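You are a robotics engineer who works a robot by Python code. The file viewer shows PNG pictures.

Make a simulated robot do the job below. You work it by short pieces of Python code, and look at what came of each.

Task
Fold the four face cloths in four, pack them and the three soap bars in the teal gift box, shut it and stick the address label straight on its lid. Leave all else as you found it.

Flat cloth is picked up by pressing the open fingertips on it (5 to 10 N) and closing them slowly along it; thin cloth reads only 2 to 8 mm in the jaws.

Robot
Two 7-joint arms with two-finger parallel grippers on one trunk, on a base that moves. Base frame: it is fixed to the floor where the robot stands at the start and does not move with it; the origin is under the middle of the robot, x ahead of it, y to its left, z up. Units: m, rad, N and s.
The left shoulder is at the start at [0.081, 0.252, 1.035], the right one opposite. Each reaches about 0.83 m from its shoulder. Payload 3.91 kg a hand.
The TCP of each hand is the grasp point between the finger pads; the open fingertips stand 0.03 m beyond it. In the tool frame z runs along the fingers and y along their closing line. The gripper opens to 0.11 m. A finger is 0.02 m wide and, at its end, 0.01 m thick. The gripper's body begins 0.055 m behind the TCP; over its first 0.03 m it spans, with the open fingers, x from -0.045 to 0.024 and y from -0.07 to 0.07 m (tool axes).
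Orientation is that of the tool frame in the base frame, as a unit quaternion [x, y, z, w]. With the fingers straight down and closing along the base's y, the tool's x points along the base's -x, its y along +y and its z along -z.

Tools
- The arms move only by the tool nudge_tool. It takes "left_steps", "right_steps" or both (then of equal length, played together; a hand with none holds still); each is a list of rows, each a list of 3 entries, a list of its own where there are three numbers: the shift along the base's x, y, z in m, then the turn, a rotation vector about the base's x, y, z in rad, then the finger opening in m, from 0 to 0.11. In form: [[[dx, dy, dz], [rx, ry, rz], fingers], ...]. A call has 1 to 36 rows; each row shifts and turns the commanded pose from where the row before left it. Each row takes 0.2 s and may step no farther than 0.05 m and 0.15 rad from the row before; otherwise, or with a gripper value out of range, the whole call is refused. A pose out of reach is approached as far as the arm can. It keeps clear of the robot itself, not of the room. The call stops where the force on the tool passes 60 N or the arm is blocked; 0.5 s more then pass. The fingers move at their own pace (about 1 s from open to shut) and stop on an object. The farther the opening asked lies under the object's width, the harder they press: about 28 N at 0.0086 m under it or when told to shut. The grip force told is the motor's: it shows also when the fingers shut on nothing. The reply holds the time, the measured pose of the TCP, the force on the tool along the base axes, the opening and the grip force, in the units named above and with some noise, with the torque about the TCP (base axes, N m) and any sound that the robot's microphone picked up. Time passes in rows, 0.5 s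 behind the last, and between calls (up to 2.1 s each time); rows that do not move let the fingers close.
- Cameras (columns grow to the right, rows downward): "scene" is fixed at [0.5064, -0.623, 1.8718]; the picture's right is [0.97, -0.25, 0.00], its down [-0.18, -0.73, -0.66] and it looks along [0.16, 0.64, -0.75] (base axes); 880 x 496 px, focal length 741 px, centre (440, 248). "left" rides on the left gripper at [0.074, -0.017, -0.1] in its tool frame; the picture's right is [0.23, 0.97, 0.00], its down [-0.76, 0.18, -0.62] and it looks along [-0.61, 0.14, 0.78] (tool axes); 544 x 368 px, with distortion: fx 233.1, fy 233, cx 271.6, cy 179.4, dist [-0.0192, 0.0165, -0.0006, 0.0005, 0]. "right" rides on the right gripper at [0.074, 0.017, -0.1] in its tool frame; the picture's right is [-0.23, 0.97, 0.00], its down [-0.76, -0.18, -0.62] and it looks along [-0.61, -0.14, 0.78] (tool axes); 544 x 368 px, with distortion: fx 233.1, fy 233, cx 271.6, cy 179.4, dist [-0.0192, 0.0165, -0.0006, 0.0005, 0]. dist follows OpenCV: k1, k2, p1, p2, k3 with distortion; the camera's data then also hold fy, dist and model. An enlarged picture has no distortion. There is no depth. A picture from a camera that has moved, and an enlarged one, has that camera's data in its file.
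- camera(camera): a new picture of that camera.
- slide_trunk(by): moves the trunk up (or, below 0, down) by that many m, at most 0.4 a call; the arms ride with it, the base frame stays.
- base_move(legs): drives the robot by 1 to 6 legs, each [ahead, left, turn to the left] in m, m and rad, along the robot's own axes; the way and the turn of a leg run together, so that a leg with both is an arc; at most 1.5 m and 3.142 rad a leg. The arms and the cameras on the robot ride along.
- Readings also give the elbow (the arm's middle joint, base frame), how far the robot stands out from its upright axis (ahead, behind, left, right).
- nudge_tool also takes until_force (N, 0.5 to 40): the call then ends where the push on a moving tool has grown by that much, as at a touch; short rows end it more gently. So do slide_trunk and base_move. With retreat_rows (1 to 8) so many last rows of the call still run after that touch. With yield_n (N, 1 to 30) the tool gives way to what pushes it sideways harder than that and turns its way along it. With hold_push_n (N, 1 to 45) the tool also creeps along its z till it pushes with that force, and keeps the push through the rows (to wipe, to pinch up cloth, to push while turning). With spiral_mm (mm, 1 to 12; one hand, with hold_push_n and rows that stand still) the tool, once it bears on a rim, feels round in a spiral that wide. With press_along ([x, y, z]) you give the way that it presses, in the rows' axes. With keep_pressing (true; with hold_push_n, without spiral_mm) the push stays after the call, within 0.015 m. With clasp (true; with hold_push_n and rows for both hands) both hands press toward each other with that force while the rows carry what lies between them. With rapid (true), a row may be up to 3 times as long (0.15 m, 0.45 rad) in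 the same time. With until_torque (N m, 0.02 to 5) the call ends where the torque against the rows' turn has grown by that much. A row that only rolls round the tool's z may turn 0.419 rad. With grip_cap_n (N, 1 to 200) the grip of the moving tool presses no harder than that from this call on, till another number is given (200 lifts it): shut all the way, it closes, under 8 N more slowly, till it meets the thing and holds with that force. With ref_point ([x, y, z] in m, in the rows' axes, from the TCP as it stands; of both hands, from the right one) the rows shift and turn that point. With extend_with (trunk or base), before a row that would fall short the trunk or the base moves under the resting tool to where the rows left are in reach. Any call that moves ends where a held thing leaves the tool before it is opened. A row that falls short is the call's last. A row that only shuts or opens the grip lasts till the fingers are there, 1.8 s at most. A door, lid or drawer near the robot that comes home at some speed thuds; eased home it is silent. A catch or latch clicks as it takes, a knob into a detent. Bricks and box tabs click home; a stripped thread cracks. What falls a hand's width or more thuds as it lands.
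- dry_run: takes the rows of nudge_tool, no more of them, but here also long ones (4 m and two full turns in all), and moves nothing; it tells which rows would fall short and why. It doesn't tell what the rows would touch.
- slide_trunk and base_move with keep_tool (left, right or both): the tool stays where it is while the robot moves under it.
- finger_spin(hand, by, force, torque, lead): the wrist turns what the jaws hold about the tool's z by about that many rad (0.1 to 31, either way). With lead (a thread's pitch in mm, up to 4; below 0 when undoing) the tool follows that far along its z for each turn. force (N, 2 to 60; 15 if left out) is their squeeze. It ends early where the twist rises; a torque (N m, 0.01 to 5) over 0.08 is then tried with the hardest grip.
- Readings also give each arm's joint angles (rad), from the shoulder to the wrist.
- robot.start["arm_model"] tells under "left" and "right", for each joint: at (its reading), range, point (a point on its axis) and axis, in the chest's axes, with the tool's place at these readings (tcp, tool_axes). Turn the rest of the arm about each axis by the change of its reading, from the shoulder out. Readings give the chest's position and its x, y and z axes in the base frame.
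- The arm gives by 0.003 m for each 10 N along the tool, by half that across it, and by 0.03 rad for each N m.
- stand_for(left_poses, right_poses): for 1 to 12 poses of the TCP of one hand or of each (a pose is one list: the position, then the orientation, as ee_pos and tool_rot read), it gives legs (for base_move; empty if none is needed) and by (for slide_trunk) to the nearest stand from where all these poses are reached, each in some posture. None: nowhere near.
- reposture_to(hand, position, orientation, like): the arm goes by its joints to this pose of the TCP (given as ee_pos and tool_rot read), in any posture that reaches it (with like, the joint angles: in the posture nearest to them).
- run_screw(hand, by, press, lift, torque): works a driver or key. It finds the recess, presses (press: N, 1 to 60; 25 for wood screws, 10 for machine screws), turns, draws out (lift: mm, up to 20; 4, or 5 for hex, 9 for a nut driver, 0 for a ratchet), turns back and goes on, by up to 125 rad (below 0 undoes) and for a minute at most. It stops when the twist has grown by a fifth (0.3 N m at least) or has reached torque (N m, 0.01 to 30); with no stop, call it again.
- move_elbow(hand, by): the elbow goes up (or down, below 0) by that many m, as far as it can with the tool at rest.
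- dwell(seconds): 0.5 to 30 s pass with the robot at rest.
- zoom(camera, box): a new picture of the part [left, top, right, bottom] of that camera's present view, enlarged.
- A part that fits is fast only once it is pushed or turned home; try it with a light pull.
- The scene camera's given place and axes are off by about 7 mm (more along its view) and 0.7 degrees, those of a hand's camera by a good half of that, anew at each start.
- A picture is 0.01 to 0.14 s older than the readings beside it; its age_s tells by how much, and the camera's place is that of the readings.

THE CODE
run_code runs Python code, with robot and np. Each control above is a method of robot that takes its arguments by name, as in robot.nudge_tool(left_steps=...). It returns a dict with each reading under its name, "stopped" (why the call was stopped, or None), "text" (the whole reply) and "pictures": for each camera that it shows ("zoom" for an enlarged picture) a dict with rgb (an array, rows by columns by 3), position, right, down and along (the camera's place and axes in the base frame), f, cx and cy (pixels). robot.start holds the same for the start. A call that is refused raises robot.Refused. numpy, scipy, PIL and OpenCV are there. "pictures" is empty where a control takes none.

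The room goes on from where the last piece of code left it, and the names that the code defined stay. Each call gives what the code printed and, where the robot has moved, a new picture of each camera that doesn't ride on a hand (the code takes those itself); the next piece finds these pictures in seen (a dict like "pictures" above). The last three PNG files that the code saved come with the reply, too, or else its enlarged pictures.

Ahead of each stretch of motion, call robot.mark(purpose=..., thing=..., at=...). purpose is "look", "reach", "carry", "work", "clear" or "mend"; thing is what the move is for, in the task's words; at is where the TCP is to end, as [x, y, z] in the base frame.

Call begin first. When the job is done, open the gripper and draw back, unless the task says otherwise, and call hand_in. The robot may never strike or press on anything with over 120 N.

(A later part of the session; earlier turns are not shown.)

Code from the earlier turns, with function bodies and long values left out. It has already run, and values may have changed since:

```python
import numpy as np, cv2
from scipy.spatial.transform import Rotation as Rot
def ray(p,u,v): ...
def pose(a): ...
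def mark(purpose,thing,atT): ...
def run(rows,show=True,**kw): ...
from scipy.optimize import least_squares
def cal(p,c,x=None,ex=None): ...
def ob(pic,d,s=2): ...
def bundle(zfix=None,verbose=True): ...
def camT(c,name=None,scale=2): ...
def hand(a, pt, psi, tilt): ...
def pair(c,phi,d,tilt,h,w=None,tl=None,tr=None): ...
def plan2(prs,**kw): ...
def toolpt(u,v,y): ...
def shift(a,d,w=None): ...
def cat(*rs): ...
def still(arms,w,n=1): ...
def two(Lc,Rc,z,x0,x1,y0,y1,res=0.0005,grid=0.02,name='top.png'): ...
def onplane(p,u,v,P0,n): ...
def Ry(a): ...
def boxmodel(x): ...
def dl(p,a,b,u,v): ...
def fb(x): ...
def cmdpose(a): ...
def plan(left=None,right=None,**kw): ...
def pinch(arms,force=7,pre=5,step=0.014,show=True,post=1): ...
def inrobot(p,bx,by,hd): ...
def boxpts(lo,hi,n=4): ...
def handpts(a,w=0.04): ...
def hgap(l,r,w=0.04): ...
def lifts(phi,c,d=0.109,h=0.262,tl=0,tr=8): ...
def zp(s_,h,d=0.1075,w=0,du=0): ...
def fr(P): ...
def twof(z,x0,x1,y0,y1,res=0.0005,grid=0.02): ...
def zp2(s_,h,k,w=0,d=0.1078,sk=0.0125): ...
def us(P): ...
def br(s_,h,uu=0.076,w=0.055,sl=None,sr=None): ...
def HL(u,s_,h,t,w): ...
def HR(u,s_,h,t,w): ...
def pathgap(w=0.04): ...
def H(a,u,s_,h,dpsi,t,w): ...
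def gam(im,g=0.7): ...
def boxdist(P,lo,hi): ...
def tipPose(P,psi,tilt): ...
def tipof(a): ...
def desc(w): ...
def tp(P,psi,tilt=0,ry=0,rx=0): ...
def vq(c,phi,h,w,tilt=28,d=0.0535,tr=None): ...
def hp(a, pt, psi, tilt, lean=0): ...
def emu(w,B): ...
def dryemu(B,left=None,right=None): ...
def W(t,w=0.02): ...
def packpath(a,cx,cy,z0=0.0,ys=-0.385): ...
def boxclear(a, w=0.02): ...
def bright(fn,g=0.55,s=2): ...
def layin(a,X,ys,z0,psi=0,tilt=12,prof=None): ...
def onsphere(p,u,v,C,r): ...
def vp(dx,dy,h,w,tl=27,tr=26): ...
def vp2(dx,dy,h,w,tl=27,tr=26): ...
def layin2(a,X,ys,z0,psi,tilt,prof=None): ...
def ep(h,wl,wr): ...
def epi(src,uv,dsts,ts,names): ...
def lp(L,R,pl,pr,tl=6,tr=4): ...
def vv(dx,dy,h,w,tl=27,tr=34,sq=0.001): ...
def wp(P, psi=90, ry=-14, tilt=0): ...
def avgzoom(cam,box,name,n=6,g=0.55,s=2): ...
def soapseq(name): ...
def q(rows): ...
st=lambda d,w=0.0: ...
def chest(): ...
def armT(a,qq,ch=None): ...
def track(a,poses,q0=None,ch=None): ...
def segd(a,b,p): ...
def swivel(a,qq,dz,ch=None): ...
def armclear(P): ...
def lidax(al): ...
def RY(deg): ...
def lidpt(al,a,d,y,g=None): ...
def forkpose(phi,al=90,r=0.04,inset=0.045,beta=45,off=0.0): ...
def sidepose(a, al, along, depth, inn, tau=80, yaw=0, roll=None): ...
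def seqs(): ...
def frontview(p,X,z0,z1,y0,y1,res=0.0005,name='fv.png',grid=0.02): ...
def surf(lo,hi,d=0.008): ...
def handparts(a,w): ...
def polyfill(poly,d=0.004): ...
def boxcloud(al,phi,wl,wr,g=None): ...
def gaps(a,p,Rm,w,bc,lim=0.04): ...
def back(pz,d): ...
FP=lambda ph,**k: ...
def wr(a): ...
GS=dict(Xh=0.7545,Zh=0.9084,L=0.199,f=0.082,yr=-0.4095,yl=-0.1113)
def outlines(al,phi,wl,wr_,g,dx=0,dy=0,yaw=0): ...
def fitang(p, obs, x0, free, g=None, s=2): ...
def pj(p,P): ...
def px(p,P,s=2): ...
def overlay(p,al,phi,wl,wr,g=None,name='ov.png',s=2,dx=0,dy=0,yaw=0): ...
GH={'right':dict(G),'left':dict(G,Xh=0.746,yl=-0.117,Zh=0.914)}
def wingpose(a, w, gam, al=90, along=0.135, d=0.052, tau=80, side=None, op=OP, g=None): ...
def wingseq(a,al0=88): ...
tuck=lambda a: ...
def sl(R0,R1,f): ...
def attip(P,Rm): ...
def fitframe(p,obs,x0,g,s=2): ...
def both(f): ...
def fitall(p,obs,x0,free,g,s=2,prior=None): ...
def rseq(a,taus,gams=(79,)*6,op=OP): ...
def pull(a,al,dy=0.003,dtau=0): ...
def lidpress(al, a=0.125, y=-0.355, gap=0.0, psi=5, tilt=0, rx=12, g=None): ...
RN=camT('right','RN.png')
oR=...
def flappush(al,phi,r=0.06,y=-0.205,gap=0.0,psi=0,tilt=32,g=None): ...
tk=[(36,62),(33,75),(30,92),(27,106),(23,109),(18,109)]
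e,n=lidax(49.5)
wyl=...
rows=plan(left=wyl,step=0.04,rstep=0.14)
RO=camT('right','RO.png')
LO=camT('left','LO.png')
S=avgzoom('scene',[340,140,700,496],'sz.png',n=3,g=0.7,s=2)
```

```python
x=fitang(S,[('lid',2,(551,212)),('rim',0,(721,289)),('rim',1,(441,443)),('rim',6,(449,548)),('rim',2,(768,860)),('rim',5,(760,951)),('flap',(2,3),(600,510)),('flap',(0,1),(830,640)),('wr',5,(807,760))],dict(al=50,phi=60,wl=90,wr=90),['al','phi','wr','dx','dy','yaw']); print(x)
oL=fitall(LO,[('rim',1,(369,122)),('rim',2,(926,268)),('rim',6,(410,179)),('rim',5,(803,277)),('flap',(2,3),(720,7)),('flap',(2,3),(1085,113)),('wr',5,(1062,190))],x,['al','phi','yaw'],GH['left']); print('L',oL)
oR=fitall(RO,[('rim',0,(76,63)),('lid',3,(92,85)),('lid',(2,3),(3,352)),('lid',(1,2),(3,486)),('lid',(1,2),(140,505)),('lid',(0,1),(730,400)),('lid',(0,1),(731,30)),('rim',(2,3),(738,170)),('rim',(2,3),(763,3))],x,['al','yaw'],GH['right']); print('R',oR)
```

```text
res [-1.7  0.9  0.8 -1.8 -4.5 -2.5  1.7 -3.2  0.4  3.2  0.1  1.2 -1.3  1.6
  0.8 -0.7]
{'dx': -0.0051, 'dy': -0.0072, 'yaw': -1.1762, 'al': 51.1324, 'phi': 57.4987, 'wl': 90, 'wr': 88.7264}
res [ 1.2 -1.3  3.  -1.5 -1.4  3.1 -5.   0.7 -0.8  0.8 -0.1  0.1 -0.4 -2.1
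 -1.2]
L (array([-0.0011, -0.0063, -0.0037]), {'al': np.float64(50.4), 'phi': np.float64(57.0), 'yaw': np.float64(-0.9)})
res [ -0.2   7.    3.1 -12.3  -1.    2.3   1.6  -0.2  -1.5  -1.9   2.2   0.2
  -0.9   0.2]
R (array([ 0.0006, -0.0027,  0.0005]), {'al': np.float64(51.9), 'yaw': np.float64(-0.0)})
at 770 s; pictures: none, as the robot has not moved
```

```python
GH['left'].update(Xh=0.746,Zh=0.9125,yl=-0.127,yr=-0.425); GH['right'].update(Xh=0.7436,Zh=0.911,yl=-0.117,yr=-0.415)
YF=-0.305; WF=0.04
LP=lambda al,**k:lidpress(al-1.0,**k)
FPs=lambda al,ph,r,gap=0.0:flappush(al,ph,r=r,y=YF,gap=gap,psi=-1)
L1=[W(tp((0.473,-0.235,1.012),0,32),WF),W(tp((0.474,-0.28,1.018),-1,32),WF),W(tp((0.488,-0.30,1.02),-1,32),WF),W(FPs(34,57,0.072,0.008),WF)]
R1=[W(LP(al),0.012) for al in (46,40,35,34)]
tk=[(33.5,66,0.072),(32.5,80,0.072),(31,94,0.070),(29.5,104,0.068),(28,109,0.065)]
L2=[W(FPs(*t),WF) for t in tk]; R2=[W(LP(t[0]),0.012) for t in tk]
rows=plan(left=L1+L2,right=R1+R2,step=0.03); print(len(rows['left_steps']),q(rows))
rows=plan(left=L1,right=R1,step=0.025)
print(len(rows['left_steps']))
for (pl,Rl),(pr,Rr) in zip(zip(*plan.tr['left']),zip(*plan.tr['right'])):
    t=pr+Rr@[-0.01,0,0.03]; al=np.degrees(np.arctan2(t[2]-0.911,0.7436-t[0]))
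    print(round(al,1),gaps('left',pl,Rl,WF,boxcloud(al,57,90,90,GH['left']),0.03),round(hgap((pl,Rl),(pr,Rr)),3))
```

```text
9 every row is in reach
7
51.0 {} 0.192
49.0 {} 0.184
45.7 {} 0.172
42.9 {} 0.155
39.7 {} 0.138
35.0 {} 0.112
34.0 {'f+:flap': 0.02, 'f-:flap': 0.019} 0.092
33.9 {'f+:flap': 0.01, 'f-:flap': 0.01} 0.081
at 770 s; pictures: scene
```

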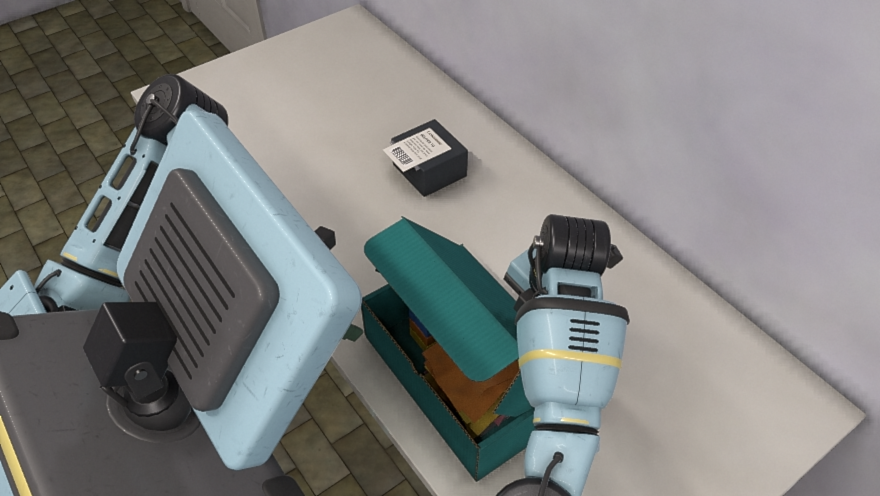

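```python
mark('work','gift box',FPs(28,109,0.065)[0])
r=run(rows); print(wr('right'),wr('left'))
RP=camT('right','RP.png'); LP_=camT('left','LP.png')
S=avgzoom('scene',[340,140,700,496],'sz.png',n=3,g=0.7,s=2)
```

```text
t=772.3 stopped=None
 l T=[ 0.502  -0.3052  1.0348] z=[ 0.53 -0.01 -0.85] x=[ 0.85 -0.02  0.53] w=0.0416 g=0.3 F=[-6.3 -1.2 -0.5] elb=[0.44 0.   1.2 ] q=[ 2.68  0.13 -1.53  1.91  1.54 -1.6  -1.38]
 r T=[ 0.6516 -0.3621  1.0131] z=[ 0.01  0.21 -0.98] x=[1.   0.07 0.03] w=0.0116 g=0.0 F=[ 8.5 -1.9  7.6] elb=[ 0.46 -0.62  1.1 ] q=[ 2.32  0.42 -1.32  1.34 -1.38  1.73  0.91]
 | left joints allow a turn about the tool's z of: [1.571, -4.363] | right joints allow a turn about the tool's z of: [2.094, -3.84]
(array([ 8.5, -1.9,  7.6]), array([ 0.07, -0.21, -0.14])) (array([-6.3, -1.2, -0.5]), array([ 0.12, -0.09, -0.17]))
at 772 s; pictures: scene, RP.png, LP.png, sz.png
```

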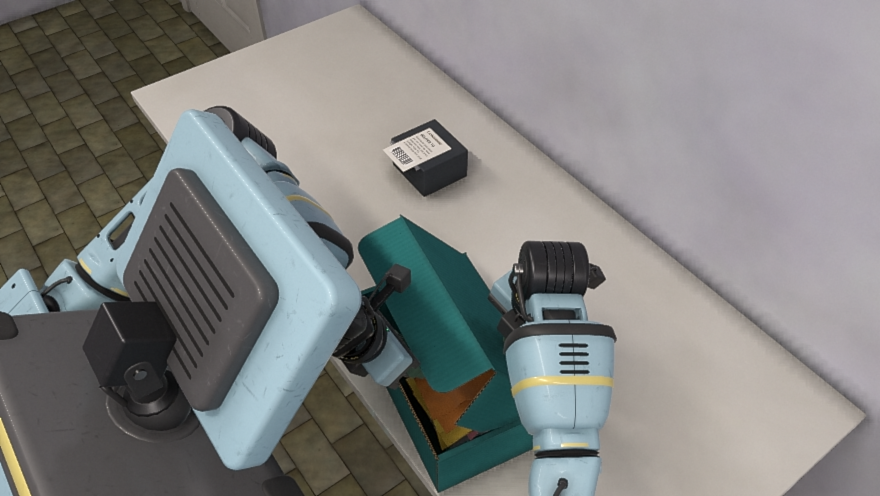

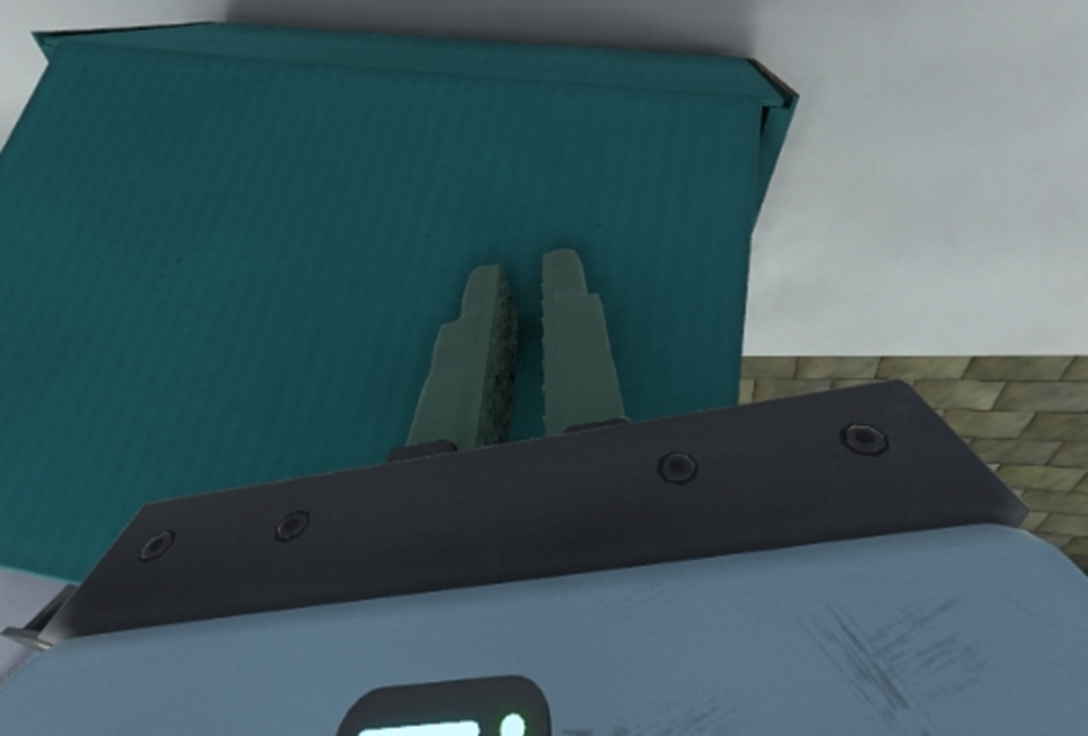

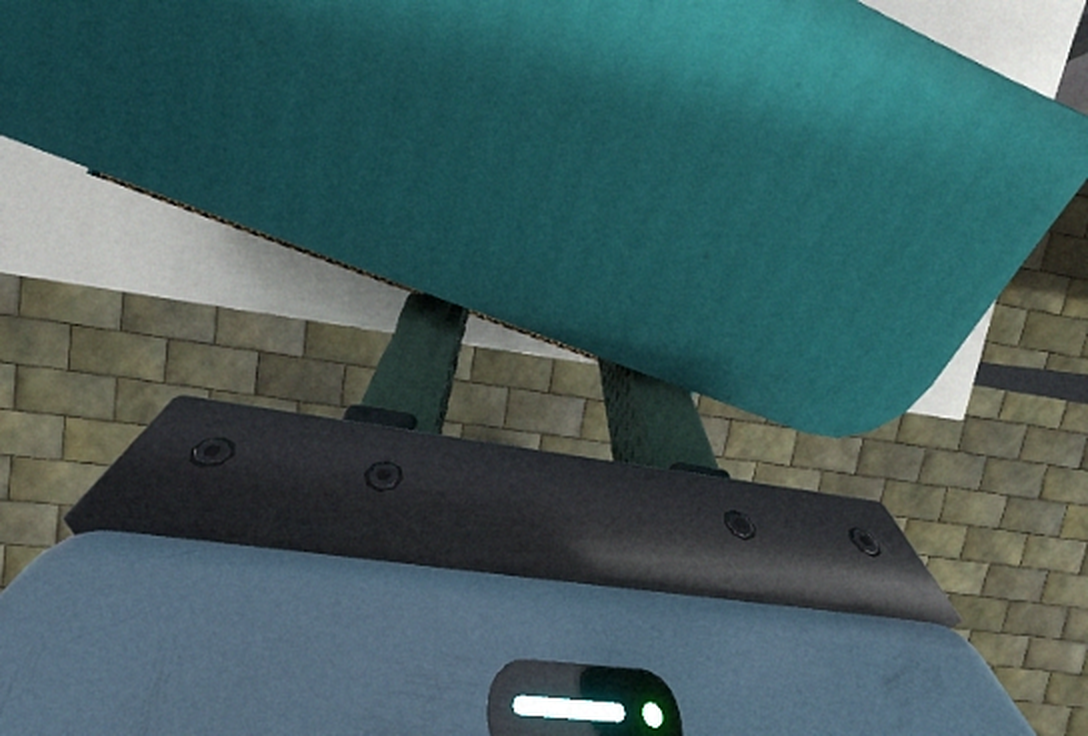

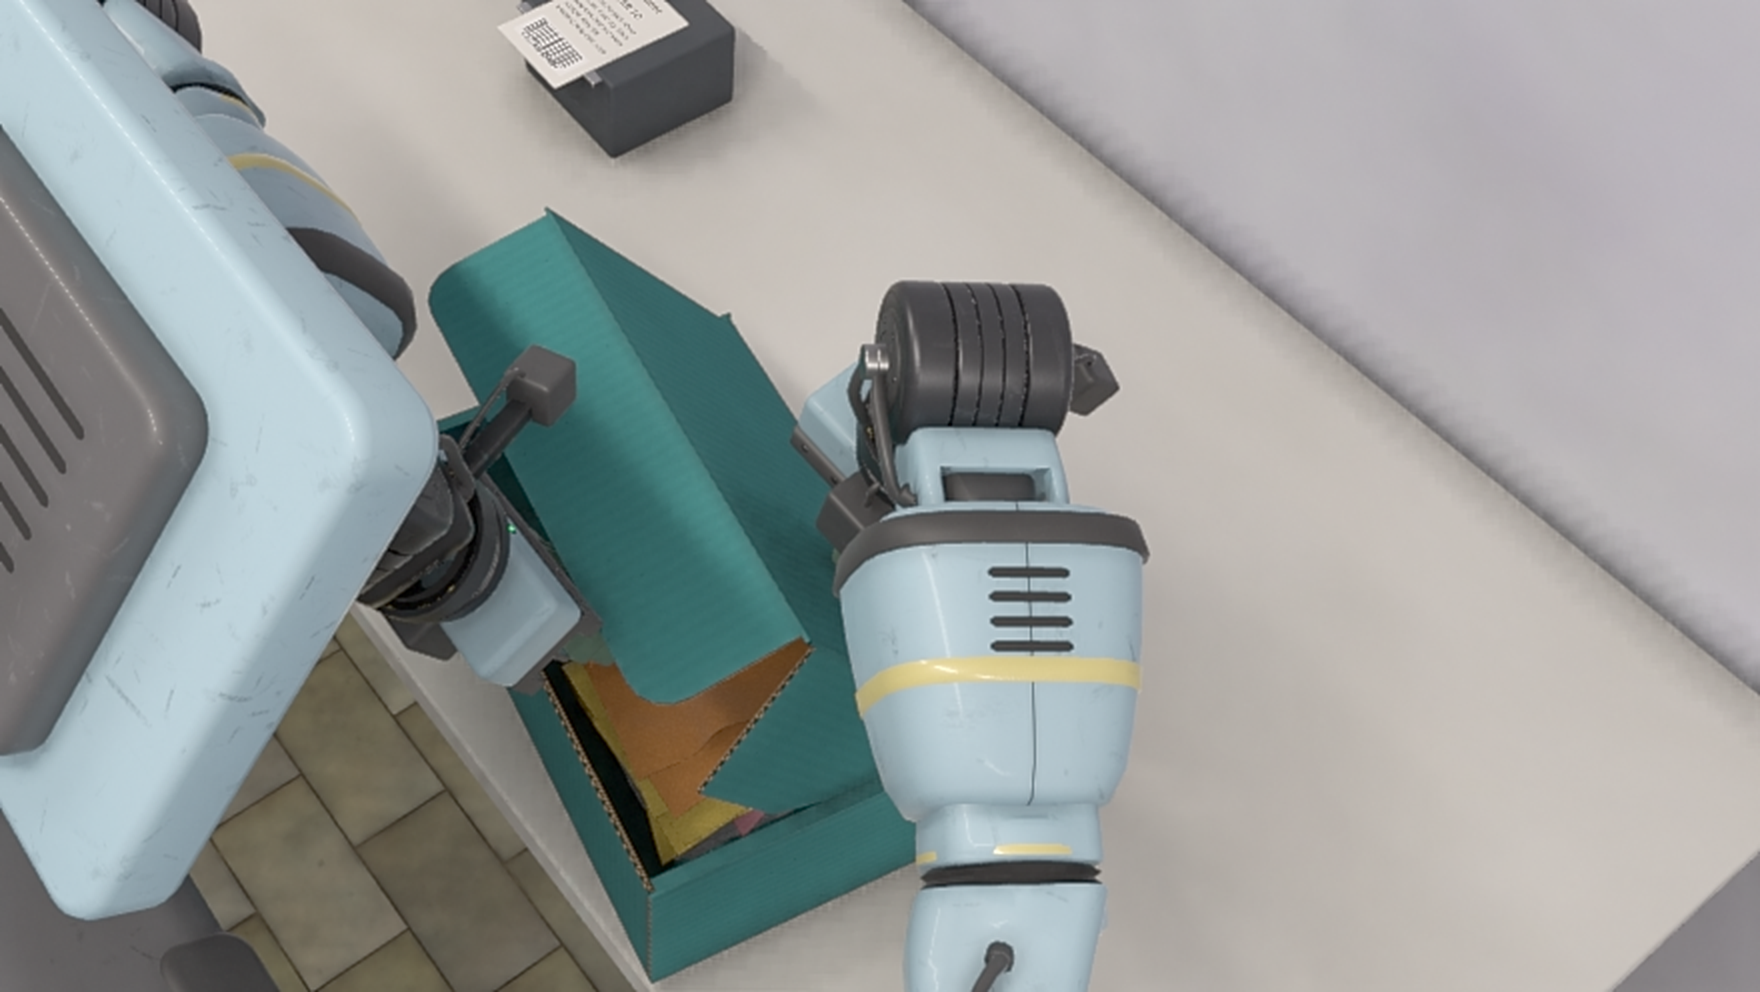

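```python
x=fitang(S,[('lid',2,(547,207)),('rim',0,(731,313)),('rim',1,(436,423)),('rim',2,(651,897)),('rim',5,(652,983)),('lid',1,(811,642)),('flap',(2,3),(530,500)),('flap',(0,1),(740,675)),('wr',5,(700,792))],dict(al=50,phi=60,wl=90,wr=90,yaw=-10),['al','phi','wr','dx','dy','yaw']); print(x)
O=outlines(x['al'],x['phi'],90,90,GS,x['dx'],x['dy'],x['yaw']); print(np.round(O['rim'],3)); print(np.round(O['flap'],3))
def fitall(p,obs,x0,free,g,s=2,sig=0.003):
    def res(z):
        x=dict(x0,**dict(zip(free,z[3:]))); o=outlines(x['al'],x['phi'],x['wl'],x['wr'],g,x0.get('dx',0),x0.get('dy',0),x.get('yaw',0)); r_=[]
        for k,i,uv in obs:
            if isinstance(i,tuple):
                A,B=o[k][i[0]]+z[:3],o[k][i[1]]+z[:3]; d=ray(p,(uv[0]/s-.5),(uv[1]/s-.5)); d=np.array(d[-1] if isinstance(d,tuple) else d).ravel()
                nn=np.cross(A-p['position'],B-p['position']); r_.append(s*p['f']*(nn@d)/np.linalg.norm(nn)/np.linalg.norm(d))
            else: r_+=list(px(p,o[k][i]+z[:3],s)-uv)
        return np.r_[r_,z[:3]/sig]
    so=least_squares(res,[0,0,0]+[x0[k] for k in free],x_scale=[0.003]*3+[1]*len(free)); print('res',np.round(so.fun,1)); return np.round(so.x[:3],4),dict(zip(free,np.round(so.x[3:],1)))
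oR=fitall(RP,[('rim',0,(32,33)),('lid',3,(49,63)),('rim',3,(799,96)),('rim',4,(753,59)),('lid',(2,3),(3,152)),('lid',(1,2),(3,566)),('lid',(1,2),(75,583)),('lid',(0,1),(740,395)),('lid',(0,1),(761,115))],x,['al','yaw'],GS); print('R',oR)
oL=fitall(LP_,[('rim',1,(87,173)),('rim',(1,2),(590,356)),('flap',(2,3),(3,136)),('flap',(2,3),(790,425)),('flap',(0,1),(1085,182)),('flap',(0,1),(940,375)),('lid',(1,2),(862,3)),('lid',(1,2),(1085,115))],x,['al','phi','yaw'],GS); print('L',oL)
```

```text
res [  4.2  -0.6   6.8  -1.6 -13.1   1.1   1.2  -2.7   0.5  -1.2  -1.1   4.
   0.5   0.2   1.5  -0.8]
{'dx': -0.0353, 'dy': -0.0076, 'yaw': -11.3359, 'al': 52.9755, 'phi': 70.5095, 'wl': 90, 'wr': 88.1764}
[[ 0.751 -0.131  0.908]
 [ 0.549 -0.091  0.908]
 [ 0.486 -0.405  0.908]
 [ 0.688 -0.446  0.908]
 [ 0.688 -0.446  0.8  ]
 [ 0.486 -0.405  0.8  ]
 [ 0.549 -0.091  0.8  ]]
[[ 0.571 -0.405  1.067]
 [ 0.512 -0.393  1.048]
 [ 0.498 -0.373  1.043]
 [ 0.548 -0.124  1.043]
 [ 0.568 -0.11   1.048]
 [ 0.628 -0.122  1.067]]
res [ -3.4  10.5   4.6 -11.5   0.2   1.2   2.7  -2.4  -0.4   1.    0.8  -3.1
   0.2  -2.9   0.9   1.6]
R (array([-0.0088,  0.0028,  0.0048]), {'al': np.float64(52.9), 'yaw': np.float64(-9.9)})
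res [-1.1  0.1 -0.2 -0.4 -1.5 -0.4  1.1  0.7  1.1 -1.7 -2.7  0.9]
L (array([-0.0052, -0.0081,  0.0026]), {'al': np.float64(53.2), 'phi': np.float64(67.0), 'yaw': np.float64(-10.5)})
at 772 s; pictures: none, as the robot has not moved
```

```python
BP=dict(dx=-0.0353,dy=-0.0076,yaw=-10.6); OFF={'right':np.array([-0.0088,0.0028,0.0045]),'left':np.array([-0.0052,-0.0081,0.003])}
CB=np.array([GS['Xh']-0.1,(GS['yr']+GS['yl'])/2,0])
def RZ(d): return Rot.from_euler('z',d,degrees=True).as_matrix()
def b2w(a,P): return (np.array(P)-CB)@RZ(BP['yaw']).T+CB+[BP['dx'],BP['dy'],0]+OFF[a]
def w2b(a,P): return (np.array(P)-CB-[BP['dx'],BP['dy'],0]-OFF[a])@RZ(BP['yaw'])+CB
def bpose(a,pz): return b2w(a,pz[0]),RZ(BP['yaw'])@pz[1]
def bcloud(a,*k): return {n_:b2w(a,v) for n_,v in boxcloud(*k,GS).items()}
pr,Rr=pose('right'); 
for sy in(-1,1):
    c=w2b('right',pr+Rr@[-0.01,sy*0.016,0.03]); print(c,np.hypot(GS['Xh']-c[0],c[2]-GS['Zh']),np.degrees(np.arctan2(c[2]-GS['Zh'],GS['Xh']-c[0])))
print(cmdpose('right')[0]-pr,cmdpose('left')[0]-pose('left')[0],tipof('left'),w2b('left',tipof('left')))
FB=lambda al,ph,r,gap=0.0,y=-0.305:bpose('left',flappush(al,ph,r=r,y=y,gap=gap,psi=0,g=GS))
print(FB(32,58,0.07,0.008)[0]+FB(32,58,0.07,0.008)[1]@[0,0,.03])
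for t in [(32,58,0.07),(31,80,0.07),(29,104,0.066),(20,109,0.05)]: print(t,np.round(FB(*t)[0],3))
```

```text
[ 0.6983 -0.3293  0.9823] 0.0928735579867885 52.72578683750532
[ 0.7065 -0.3595  0.9757] 0.0826540213510145 54.45973804959186
[-0.0015  0.0007 -0.003 ] [ 0.0015  0.0002 -0.0005] [ 0.5179 -0.3056  1.0094] [ 0.5655 -0.3071  1.0064]
[ 0.4804 -0.2965  1.0005]
(32, 58, 0.07) [ 0.468 -0.294  1.019]
(31, 80, 0.07) [ 0.466 -0.294  0.983]
(29, 104, 0.066) [ 0.49  -0.298  0.965]
(20, 109, 0.05) [ 0.493 -0.299  0.95 ]
at 772 s; pictures: none, as the robot has not moved
```

```python
def FB(al,ph,r,gap=0.0,y=-0.305,tilt=32): return bpose('left',flappush(al,ph,r=r,y=y,gap=gap,psi=0,tilt=tilt,g=GS))
tl0=tipof('left')
for T1,T2 in((32,32),(22,18)):
    Lw=[W(tp(tl0+[-0.028,0.004,0.008],-3,32),WF),W(tp((0.478,-0.297,1.06),-7,T1),WF),W(tp((0.495,-0.298,1.085),-10,T2),WF),W(FB(53,60,0.05,0.008,tilt=T2),WF)]
    Lt=[W(FB(53,68,0.05,tilt=T2),WF),W(FB(42,78,0.052,tilt=(T2+32)/2),WF),W(FB(32,90,0.056),WF),W(FB(28,108,0.06),WF),W(FB(20,109,0.05),WF)]
    rows=plan(left=Lw+Lt,step=0.03); print(len(rows['left_steps']),q(rows))
    rows=plan(left=Lw,step=0.03)
    for pl,Rl in zip(*plan.tr['left']): print(np.round(pl+Rl@[0,0,.03],3),gaps('left',pl,Rl,WF,bcloud('left',53,60,90,90),0.03),round(hgap((pl,Rl),pose('right')),3))
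```

```text
12 left hand would fall short: row 3 (row 3: the arm would meet the robot's body; short by 0.007 m and 0.017 rad; another posture of the arm reaches the last pose; with extend_with the robot looks for a 
[ 0.519 -0.305  1.009] {'body:flap': 0.028, 'f+:flap': 0.001, 'f-:flap': 0.009} 0.082
[ 0.502 -0.303  1.012] {'f+:flap': 0.015, 'f-:flap': 0.022} 0.097
[ 0.486 -0.3    1.024] {'f+:flap': 0.023, 'f-:flap': 0.029} 0.113
[ 0.479 -0.297  1.051] {'f+:flap': 0.018, 'f-:flap': 0.021} 0.121
[ 0.485 -0.298  1.078] {'f+:flap': 0.026, 'f-:flap': 0.027} 0.115
[ 0.505 -0.299  1.085] {'f+:flap': 0.022, 'f-:flap': 0.022} 0.097
[ 0.53  -0.305  1.083] {'f+:flap': 0.015, 'f-:flap': 0.015} 0.071
[ 0.545 -0.309  1.079] {'f+:flap': 0.01, 'f-:flap': 0.01} 0.056
13 every row is in reach
[ 0.519 -0.305  1.009] {'body:flap': 0.028, 'f+:flap': 0.001, 'f-:flap': 0.009} 0.082
[ 0.5   -0.303  1.012] {'f+:flap': 0.016, 'f-:flap': 0.023} 0.098
[ 0.486 -0.3    1.024] {'f+:flap': 0.022, 'f-:flap': 0.027} 0.106
[ 0.479 -0.297  1.052] {'f+:flap': 0.017, 'f-:flap': 0.02} 0.102
[ 0.485 -0.297  1.078] {'f+:flap': 0.024, 'f-:flap': 0.025} 0.09
[ 0.505 -0.299  1.085] {'f+:flap': 0.024, 'f-:flap': 0.024} 0.072
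[ 0.531 -0.305  1.082] {'f+:flap': 0.016, 'f-:flap': 0.016} 0.055
[ 0.546 -0.309  1.077] {'f+:flap': 0.01, 'f-:flap': 0.01} 0.048
at 772 s; pictures: scene
```

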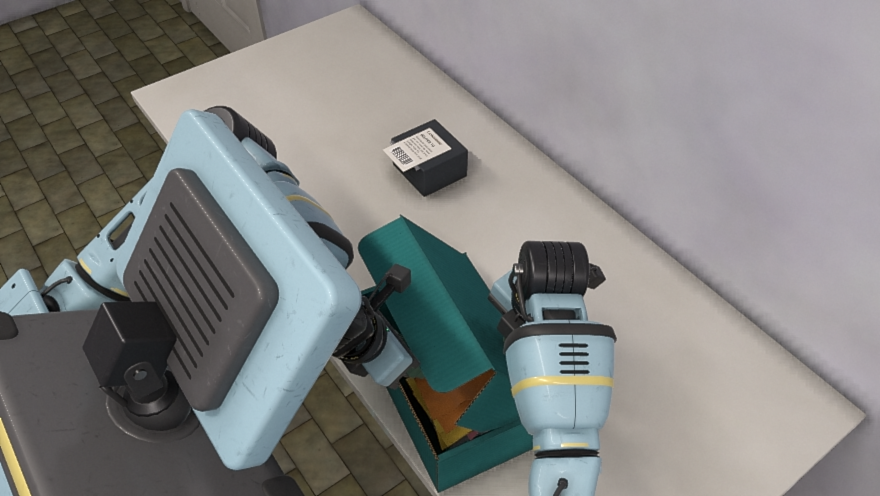

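```python
YF=-0.29
Lw=[W(tp(tl0+[-0.028,0.006,0.008],-3,31),WF),W(tp((0.478,-0.288,1.06),-7,22),WF),W(tp((0.495,-0.285,1.087),-10,21),WF),W(FB(53,60,0.052,0.012,y=YF,tilt=22),WF)]
rows=plan(left=Lw,step=0.03); s=q(rows); print(s)
if 'every row' in s:
    mark('mend','gift box',Lw[-1][0])
    r=run(rows); print(wr('right'),wr('left'))
    RQ=camT('right','RQ.png'); LQ=camT('left','LQ.png')
    S=avgzoom('scene',[340,140,700,496],'sz.png',n=3,g=0.7,s=2)
```

```text
every row is in reach
t=774.1 stopped=None
 l T=[ 0.5349 -0.2907  1.1105] z=[ 0.36 -0.07 -0.93] x=[ 0.91 -0.17  0.37] w=0.0416 g=0.1 F=[-0.5 -0.3  0.1] elb=[0.43 0.02 1.21] q=[ 2.68  0.18 -1.4   1.62  1.74 -1.69 -1.83]
 r T=[ 0.6497 -0.3607  1.0102] z=[ 0.    0.21 -0.98] x=[1.   0.08 0.02] w=0.0116 g=0.0 F=[ 0.9 -0.2  2. ] elb=[ 0.46 -0.62  1.09] q=[ 2.31  0.42 -1.32  1.35 -1.38  1.73  0.91]
 | left joints allow a turn about the tool's z of: [1.047, -4.887]
(array([ 0.9, -0.2,  2. ]), array([-0.02, -0.07, -0.03])) (array([-0.5, -0.3,  0.1]), array([ 0.02, -0.02,  0.  ]))
at 774 s; pictures: scene, RQ.png, LQ.png, sz.png
```

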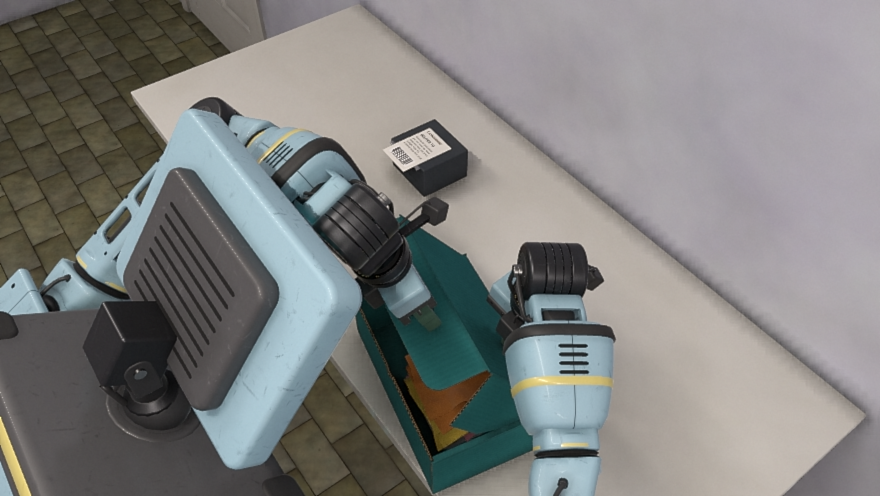

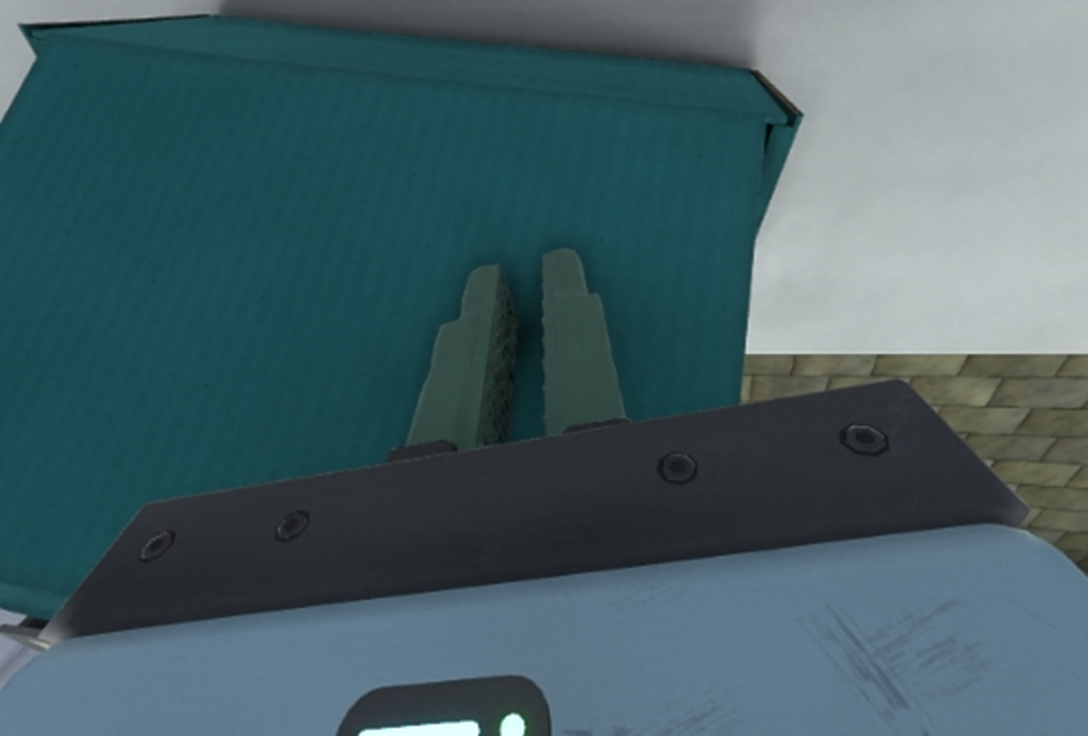

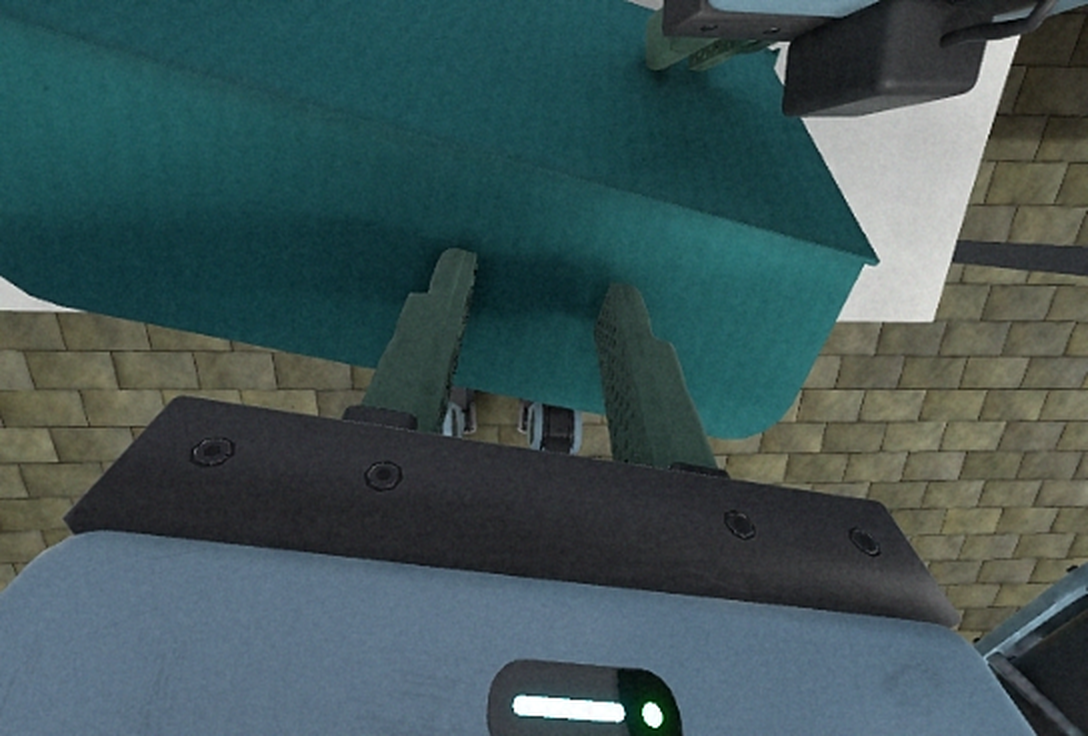

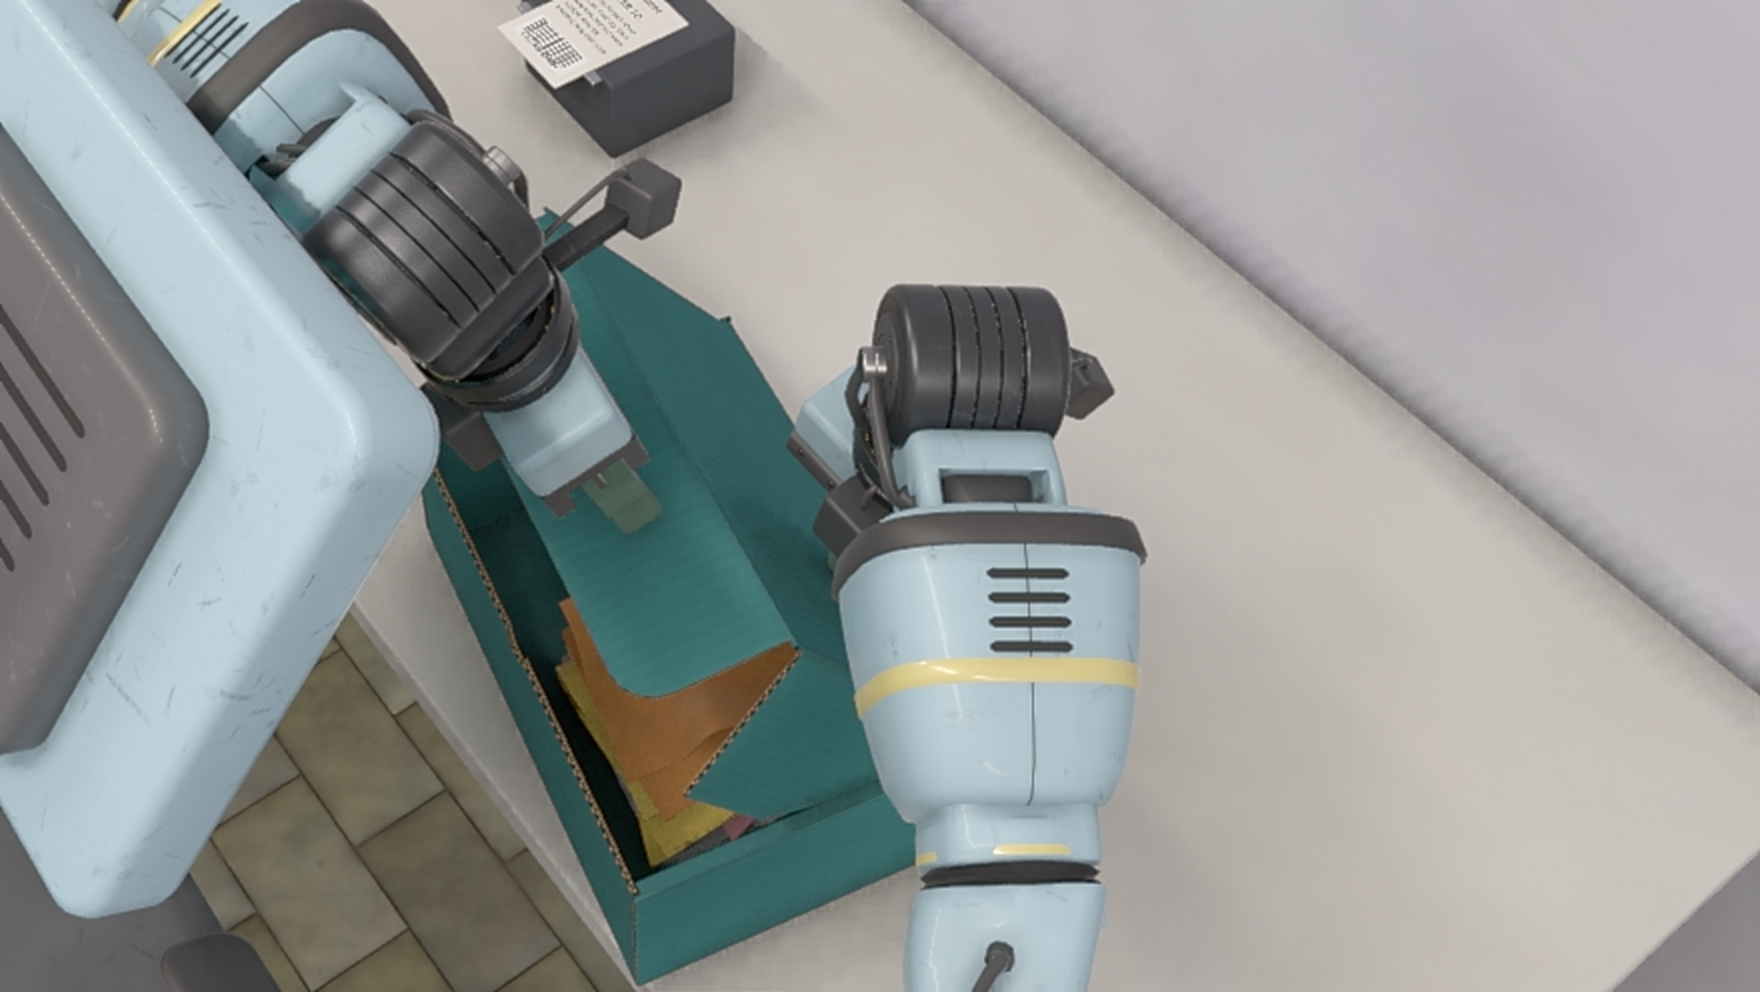

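```python
x=fitang(S,[('lid',2,(546,206)),('rim',0,(730,316)),('rim',6,(425,520)),('rim',2,(635,901)),('rim',5,(638,987)),('lid',1,(801,647)),('flap',(2,3),(570,610)),('flap',(0,1),(720,673)),('wr',5,(685,794))],dict(al=50,phi=60,wl=90,wr=90,yaw=-12),['al','phi','wr','dx','dy','yaw']); print(x)
oR=fitall(RQ,[('rim',0,(20,25)),('lid',3,(37,56)),('rim',3,(804,116)),('rim',4,(756,69)),('lid',(2,3),(3,122)),('lid',(0,1),(743,395)),('lid',(0,1),(765,135))],x,['al','yaw'],GS); print('R',oR)
oL=fitall(LQ,[('lid',1,(879,263)),('lid',(1,2),(3,20)),('lid',(1,2),(540,168)),('lid',(0,1),(803,118)),('flap',(2,3),(90,311)),('flap',(2,3),(590,412)),('flap',(0,1),(805,385))],x,['al','phi','yaw'],GS); print('L',oL)
```

```text
res [-0.8 -1.2  0.2 -1.2  3.8  9.7 -0.6 -2.6 -1.9 -1.3 -4.2  0.6 -3.1  0.7
  1.2 -0.7]
{'dx': -0.0421, 'dy': -0.0055, 'yaw': -11.9606, 'al': 53.8541, 'phi': 63.0862, 'wl': 90, 'wr': 87.7993}
res [ -4.5  10.8   5.1 -11.   -0.8   0.9   2.   -1.3   1.4  -0.8   0.3  -2.3
   0.6   1.7]
R (array([-0.0068,  0.0017,  0.0051]), {'al': np.float64(55.0), 'yaw': np.float64(-11.0)})
res [ 0.3 -0.4 -1.5  1.  -0.2  1.4 -0.5 -0.9 -0.9 -3.9  0.9]
L (array([-0.0026, -0.0118,  0.0028]), {'al': np.float64(52.4), 'phi': np.float64(58.6), 'yaw': np.float64(-11.8)})
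at 774 s; pictures: none, as the robot has not moved
```

```python
BP.update(dx=-0.0421,dy=-0.0055,yaw=-11.8); OFF['left']=np.array([-0.004,-0.010,0.002]); OFF['right']=np.array([-0.0068,0.0017,0.005])
PR0,RR0=cmdpose('right'); KC=np.array([-0.01,0.016,0.03]); C0=w2b('right',PR0+RR0@KC); HB=np.array([GS['Xh'],C0[1],GS['Zh']])
print(np.linalg.norm(C0-HB),np.degrees(np.arctan2(C0[2]-HB[2],HB[0]-C0[0])))
ALR=54
def RF_(al,a=None):
    v=RY(-(ALR-al))@(C0-HB)
    if a: v=v*a/np.linalg.norm(v)
    return b2w('right',HB+v)-RR0@KC,RR0
YF=-0.29
steps=[(53.5,66,0.05,22),(50,73,0.051,24),(44,79,0.055,27),(38,85,0.06,30)]
Lw=[W(FB(al,ph,r_,y=YF,tilt=t),WF) for al,ph,r_,t in steps]; Rw=[W(RF_(al),0.012) for al in (54,51.5,45.5,39)]
rows=plan(left=Lw,right=Rw,step=0.014); s=q(rows); print(len(rows['left_steps']),s,[round(hgap(l,r_),3) for l,r_ in zip(Lw,Rw)])
if 'every row' in s:
    mark('work','gift box',FB(28,108,0.062,y=YF)[0])
    r=run(rows); print(wr('right'),wr('left'))
    RS=camT('right','RS.png'); LS=camT('left','LS.png')
    S=avgzoom('scene',[340,140,700,496],'sz.png',n=3,g=0.7,s=2)
```

```text
0.07733861887999653 55.82683604510071
10 every row is in reach [np.float64(0.057), np.float64(0.068), np.float64(0.083), np.float64(0.091)]
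t=776.6 stopped=None
 l T=[ 0.4812 -0.2797  1.0117] z=[ 0.5  -0.1  -0.86] x=[ 0.84 -0.17  0.51] w=0.0413 g=0.1 F=[-1.2  0.   3. ] elb=[0.44 0.04 1.18] q=[ 2.6   0.25 -1.5   2.09  1.5  -1.55 -1.48]
 r T=[ 0.6347 -0.3574  0.9967] z=[ 0.    0.21 -0.98] x=[1.   0.08 0.02] w=0.0116 g=0.1 F=[-0.5 -0.2  0.6] elb=[ 0.46 -0.63  1.09] q=[ 2.29  0.44 -1.32  1.44 -1.38  1.7   0.96]
 | left joints allow a turn about the tool's z of: [1.396, -4.538] | right joints allow a turn about the tool's z of: [2.094, -3.84]
(array([-0.5, -0.2,  0.6]), array([ 0.03, -0.04, -0.02])) (array([-1.2,  0. ,  3. ]), array([0.04, 0.09, 0.02]))
at 777 s; pictures: scene, RS.png, LS.png, sz.png
```

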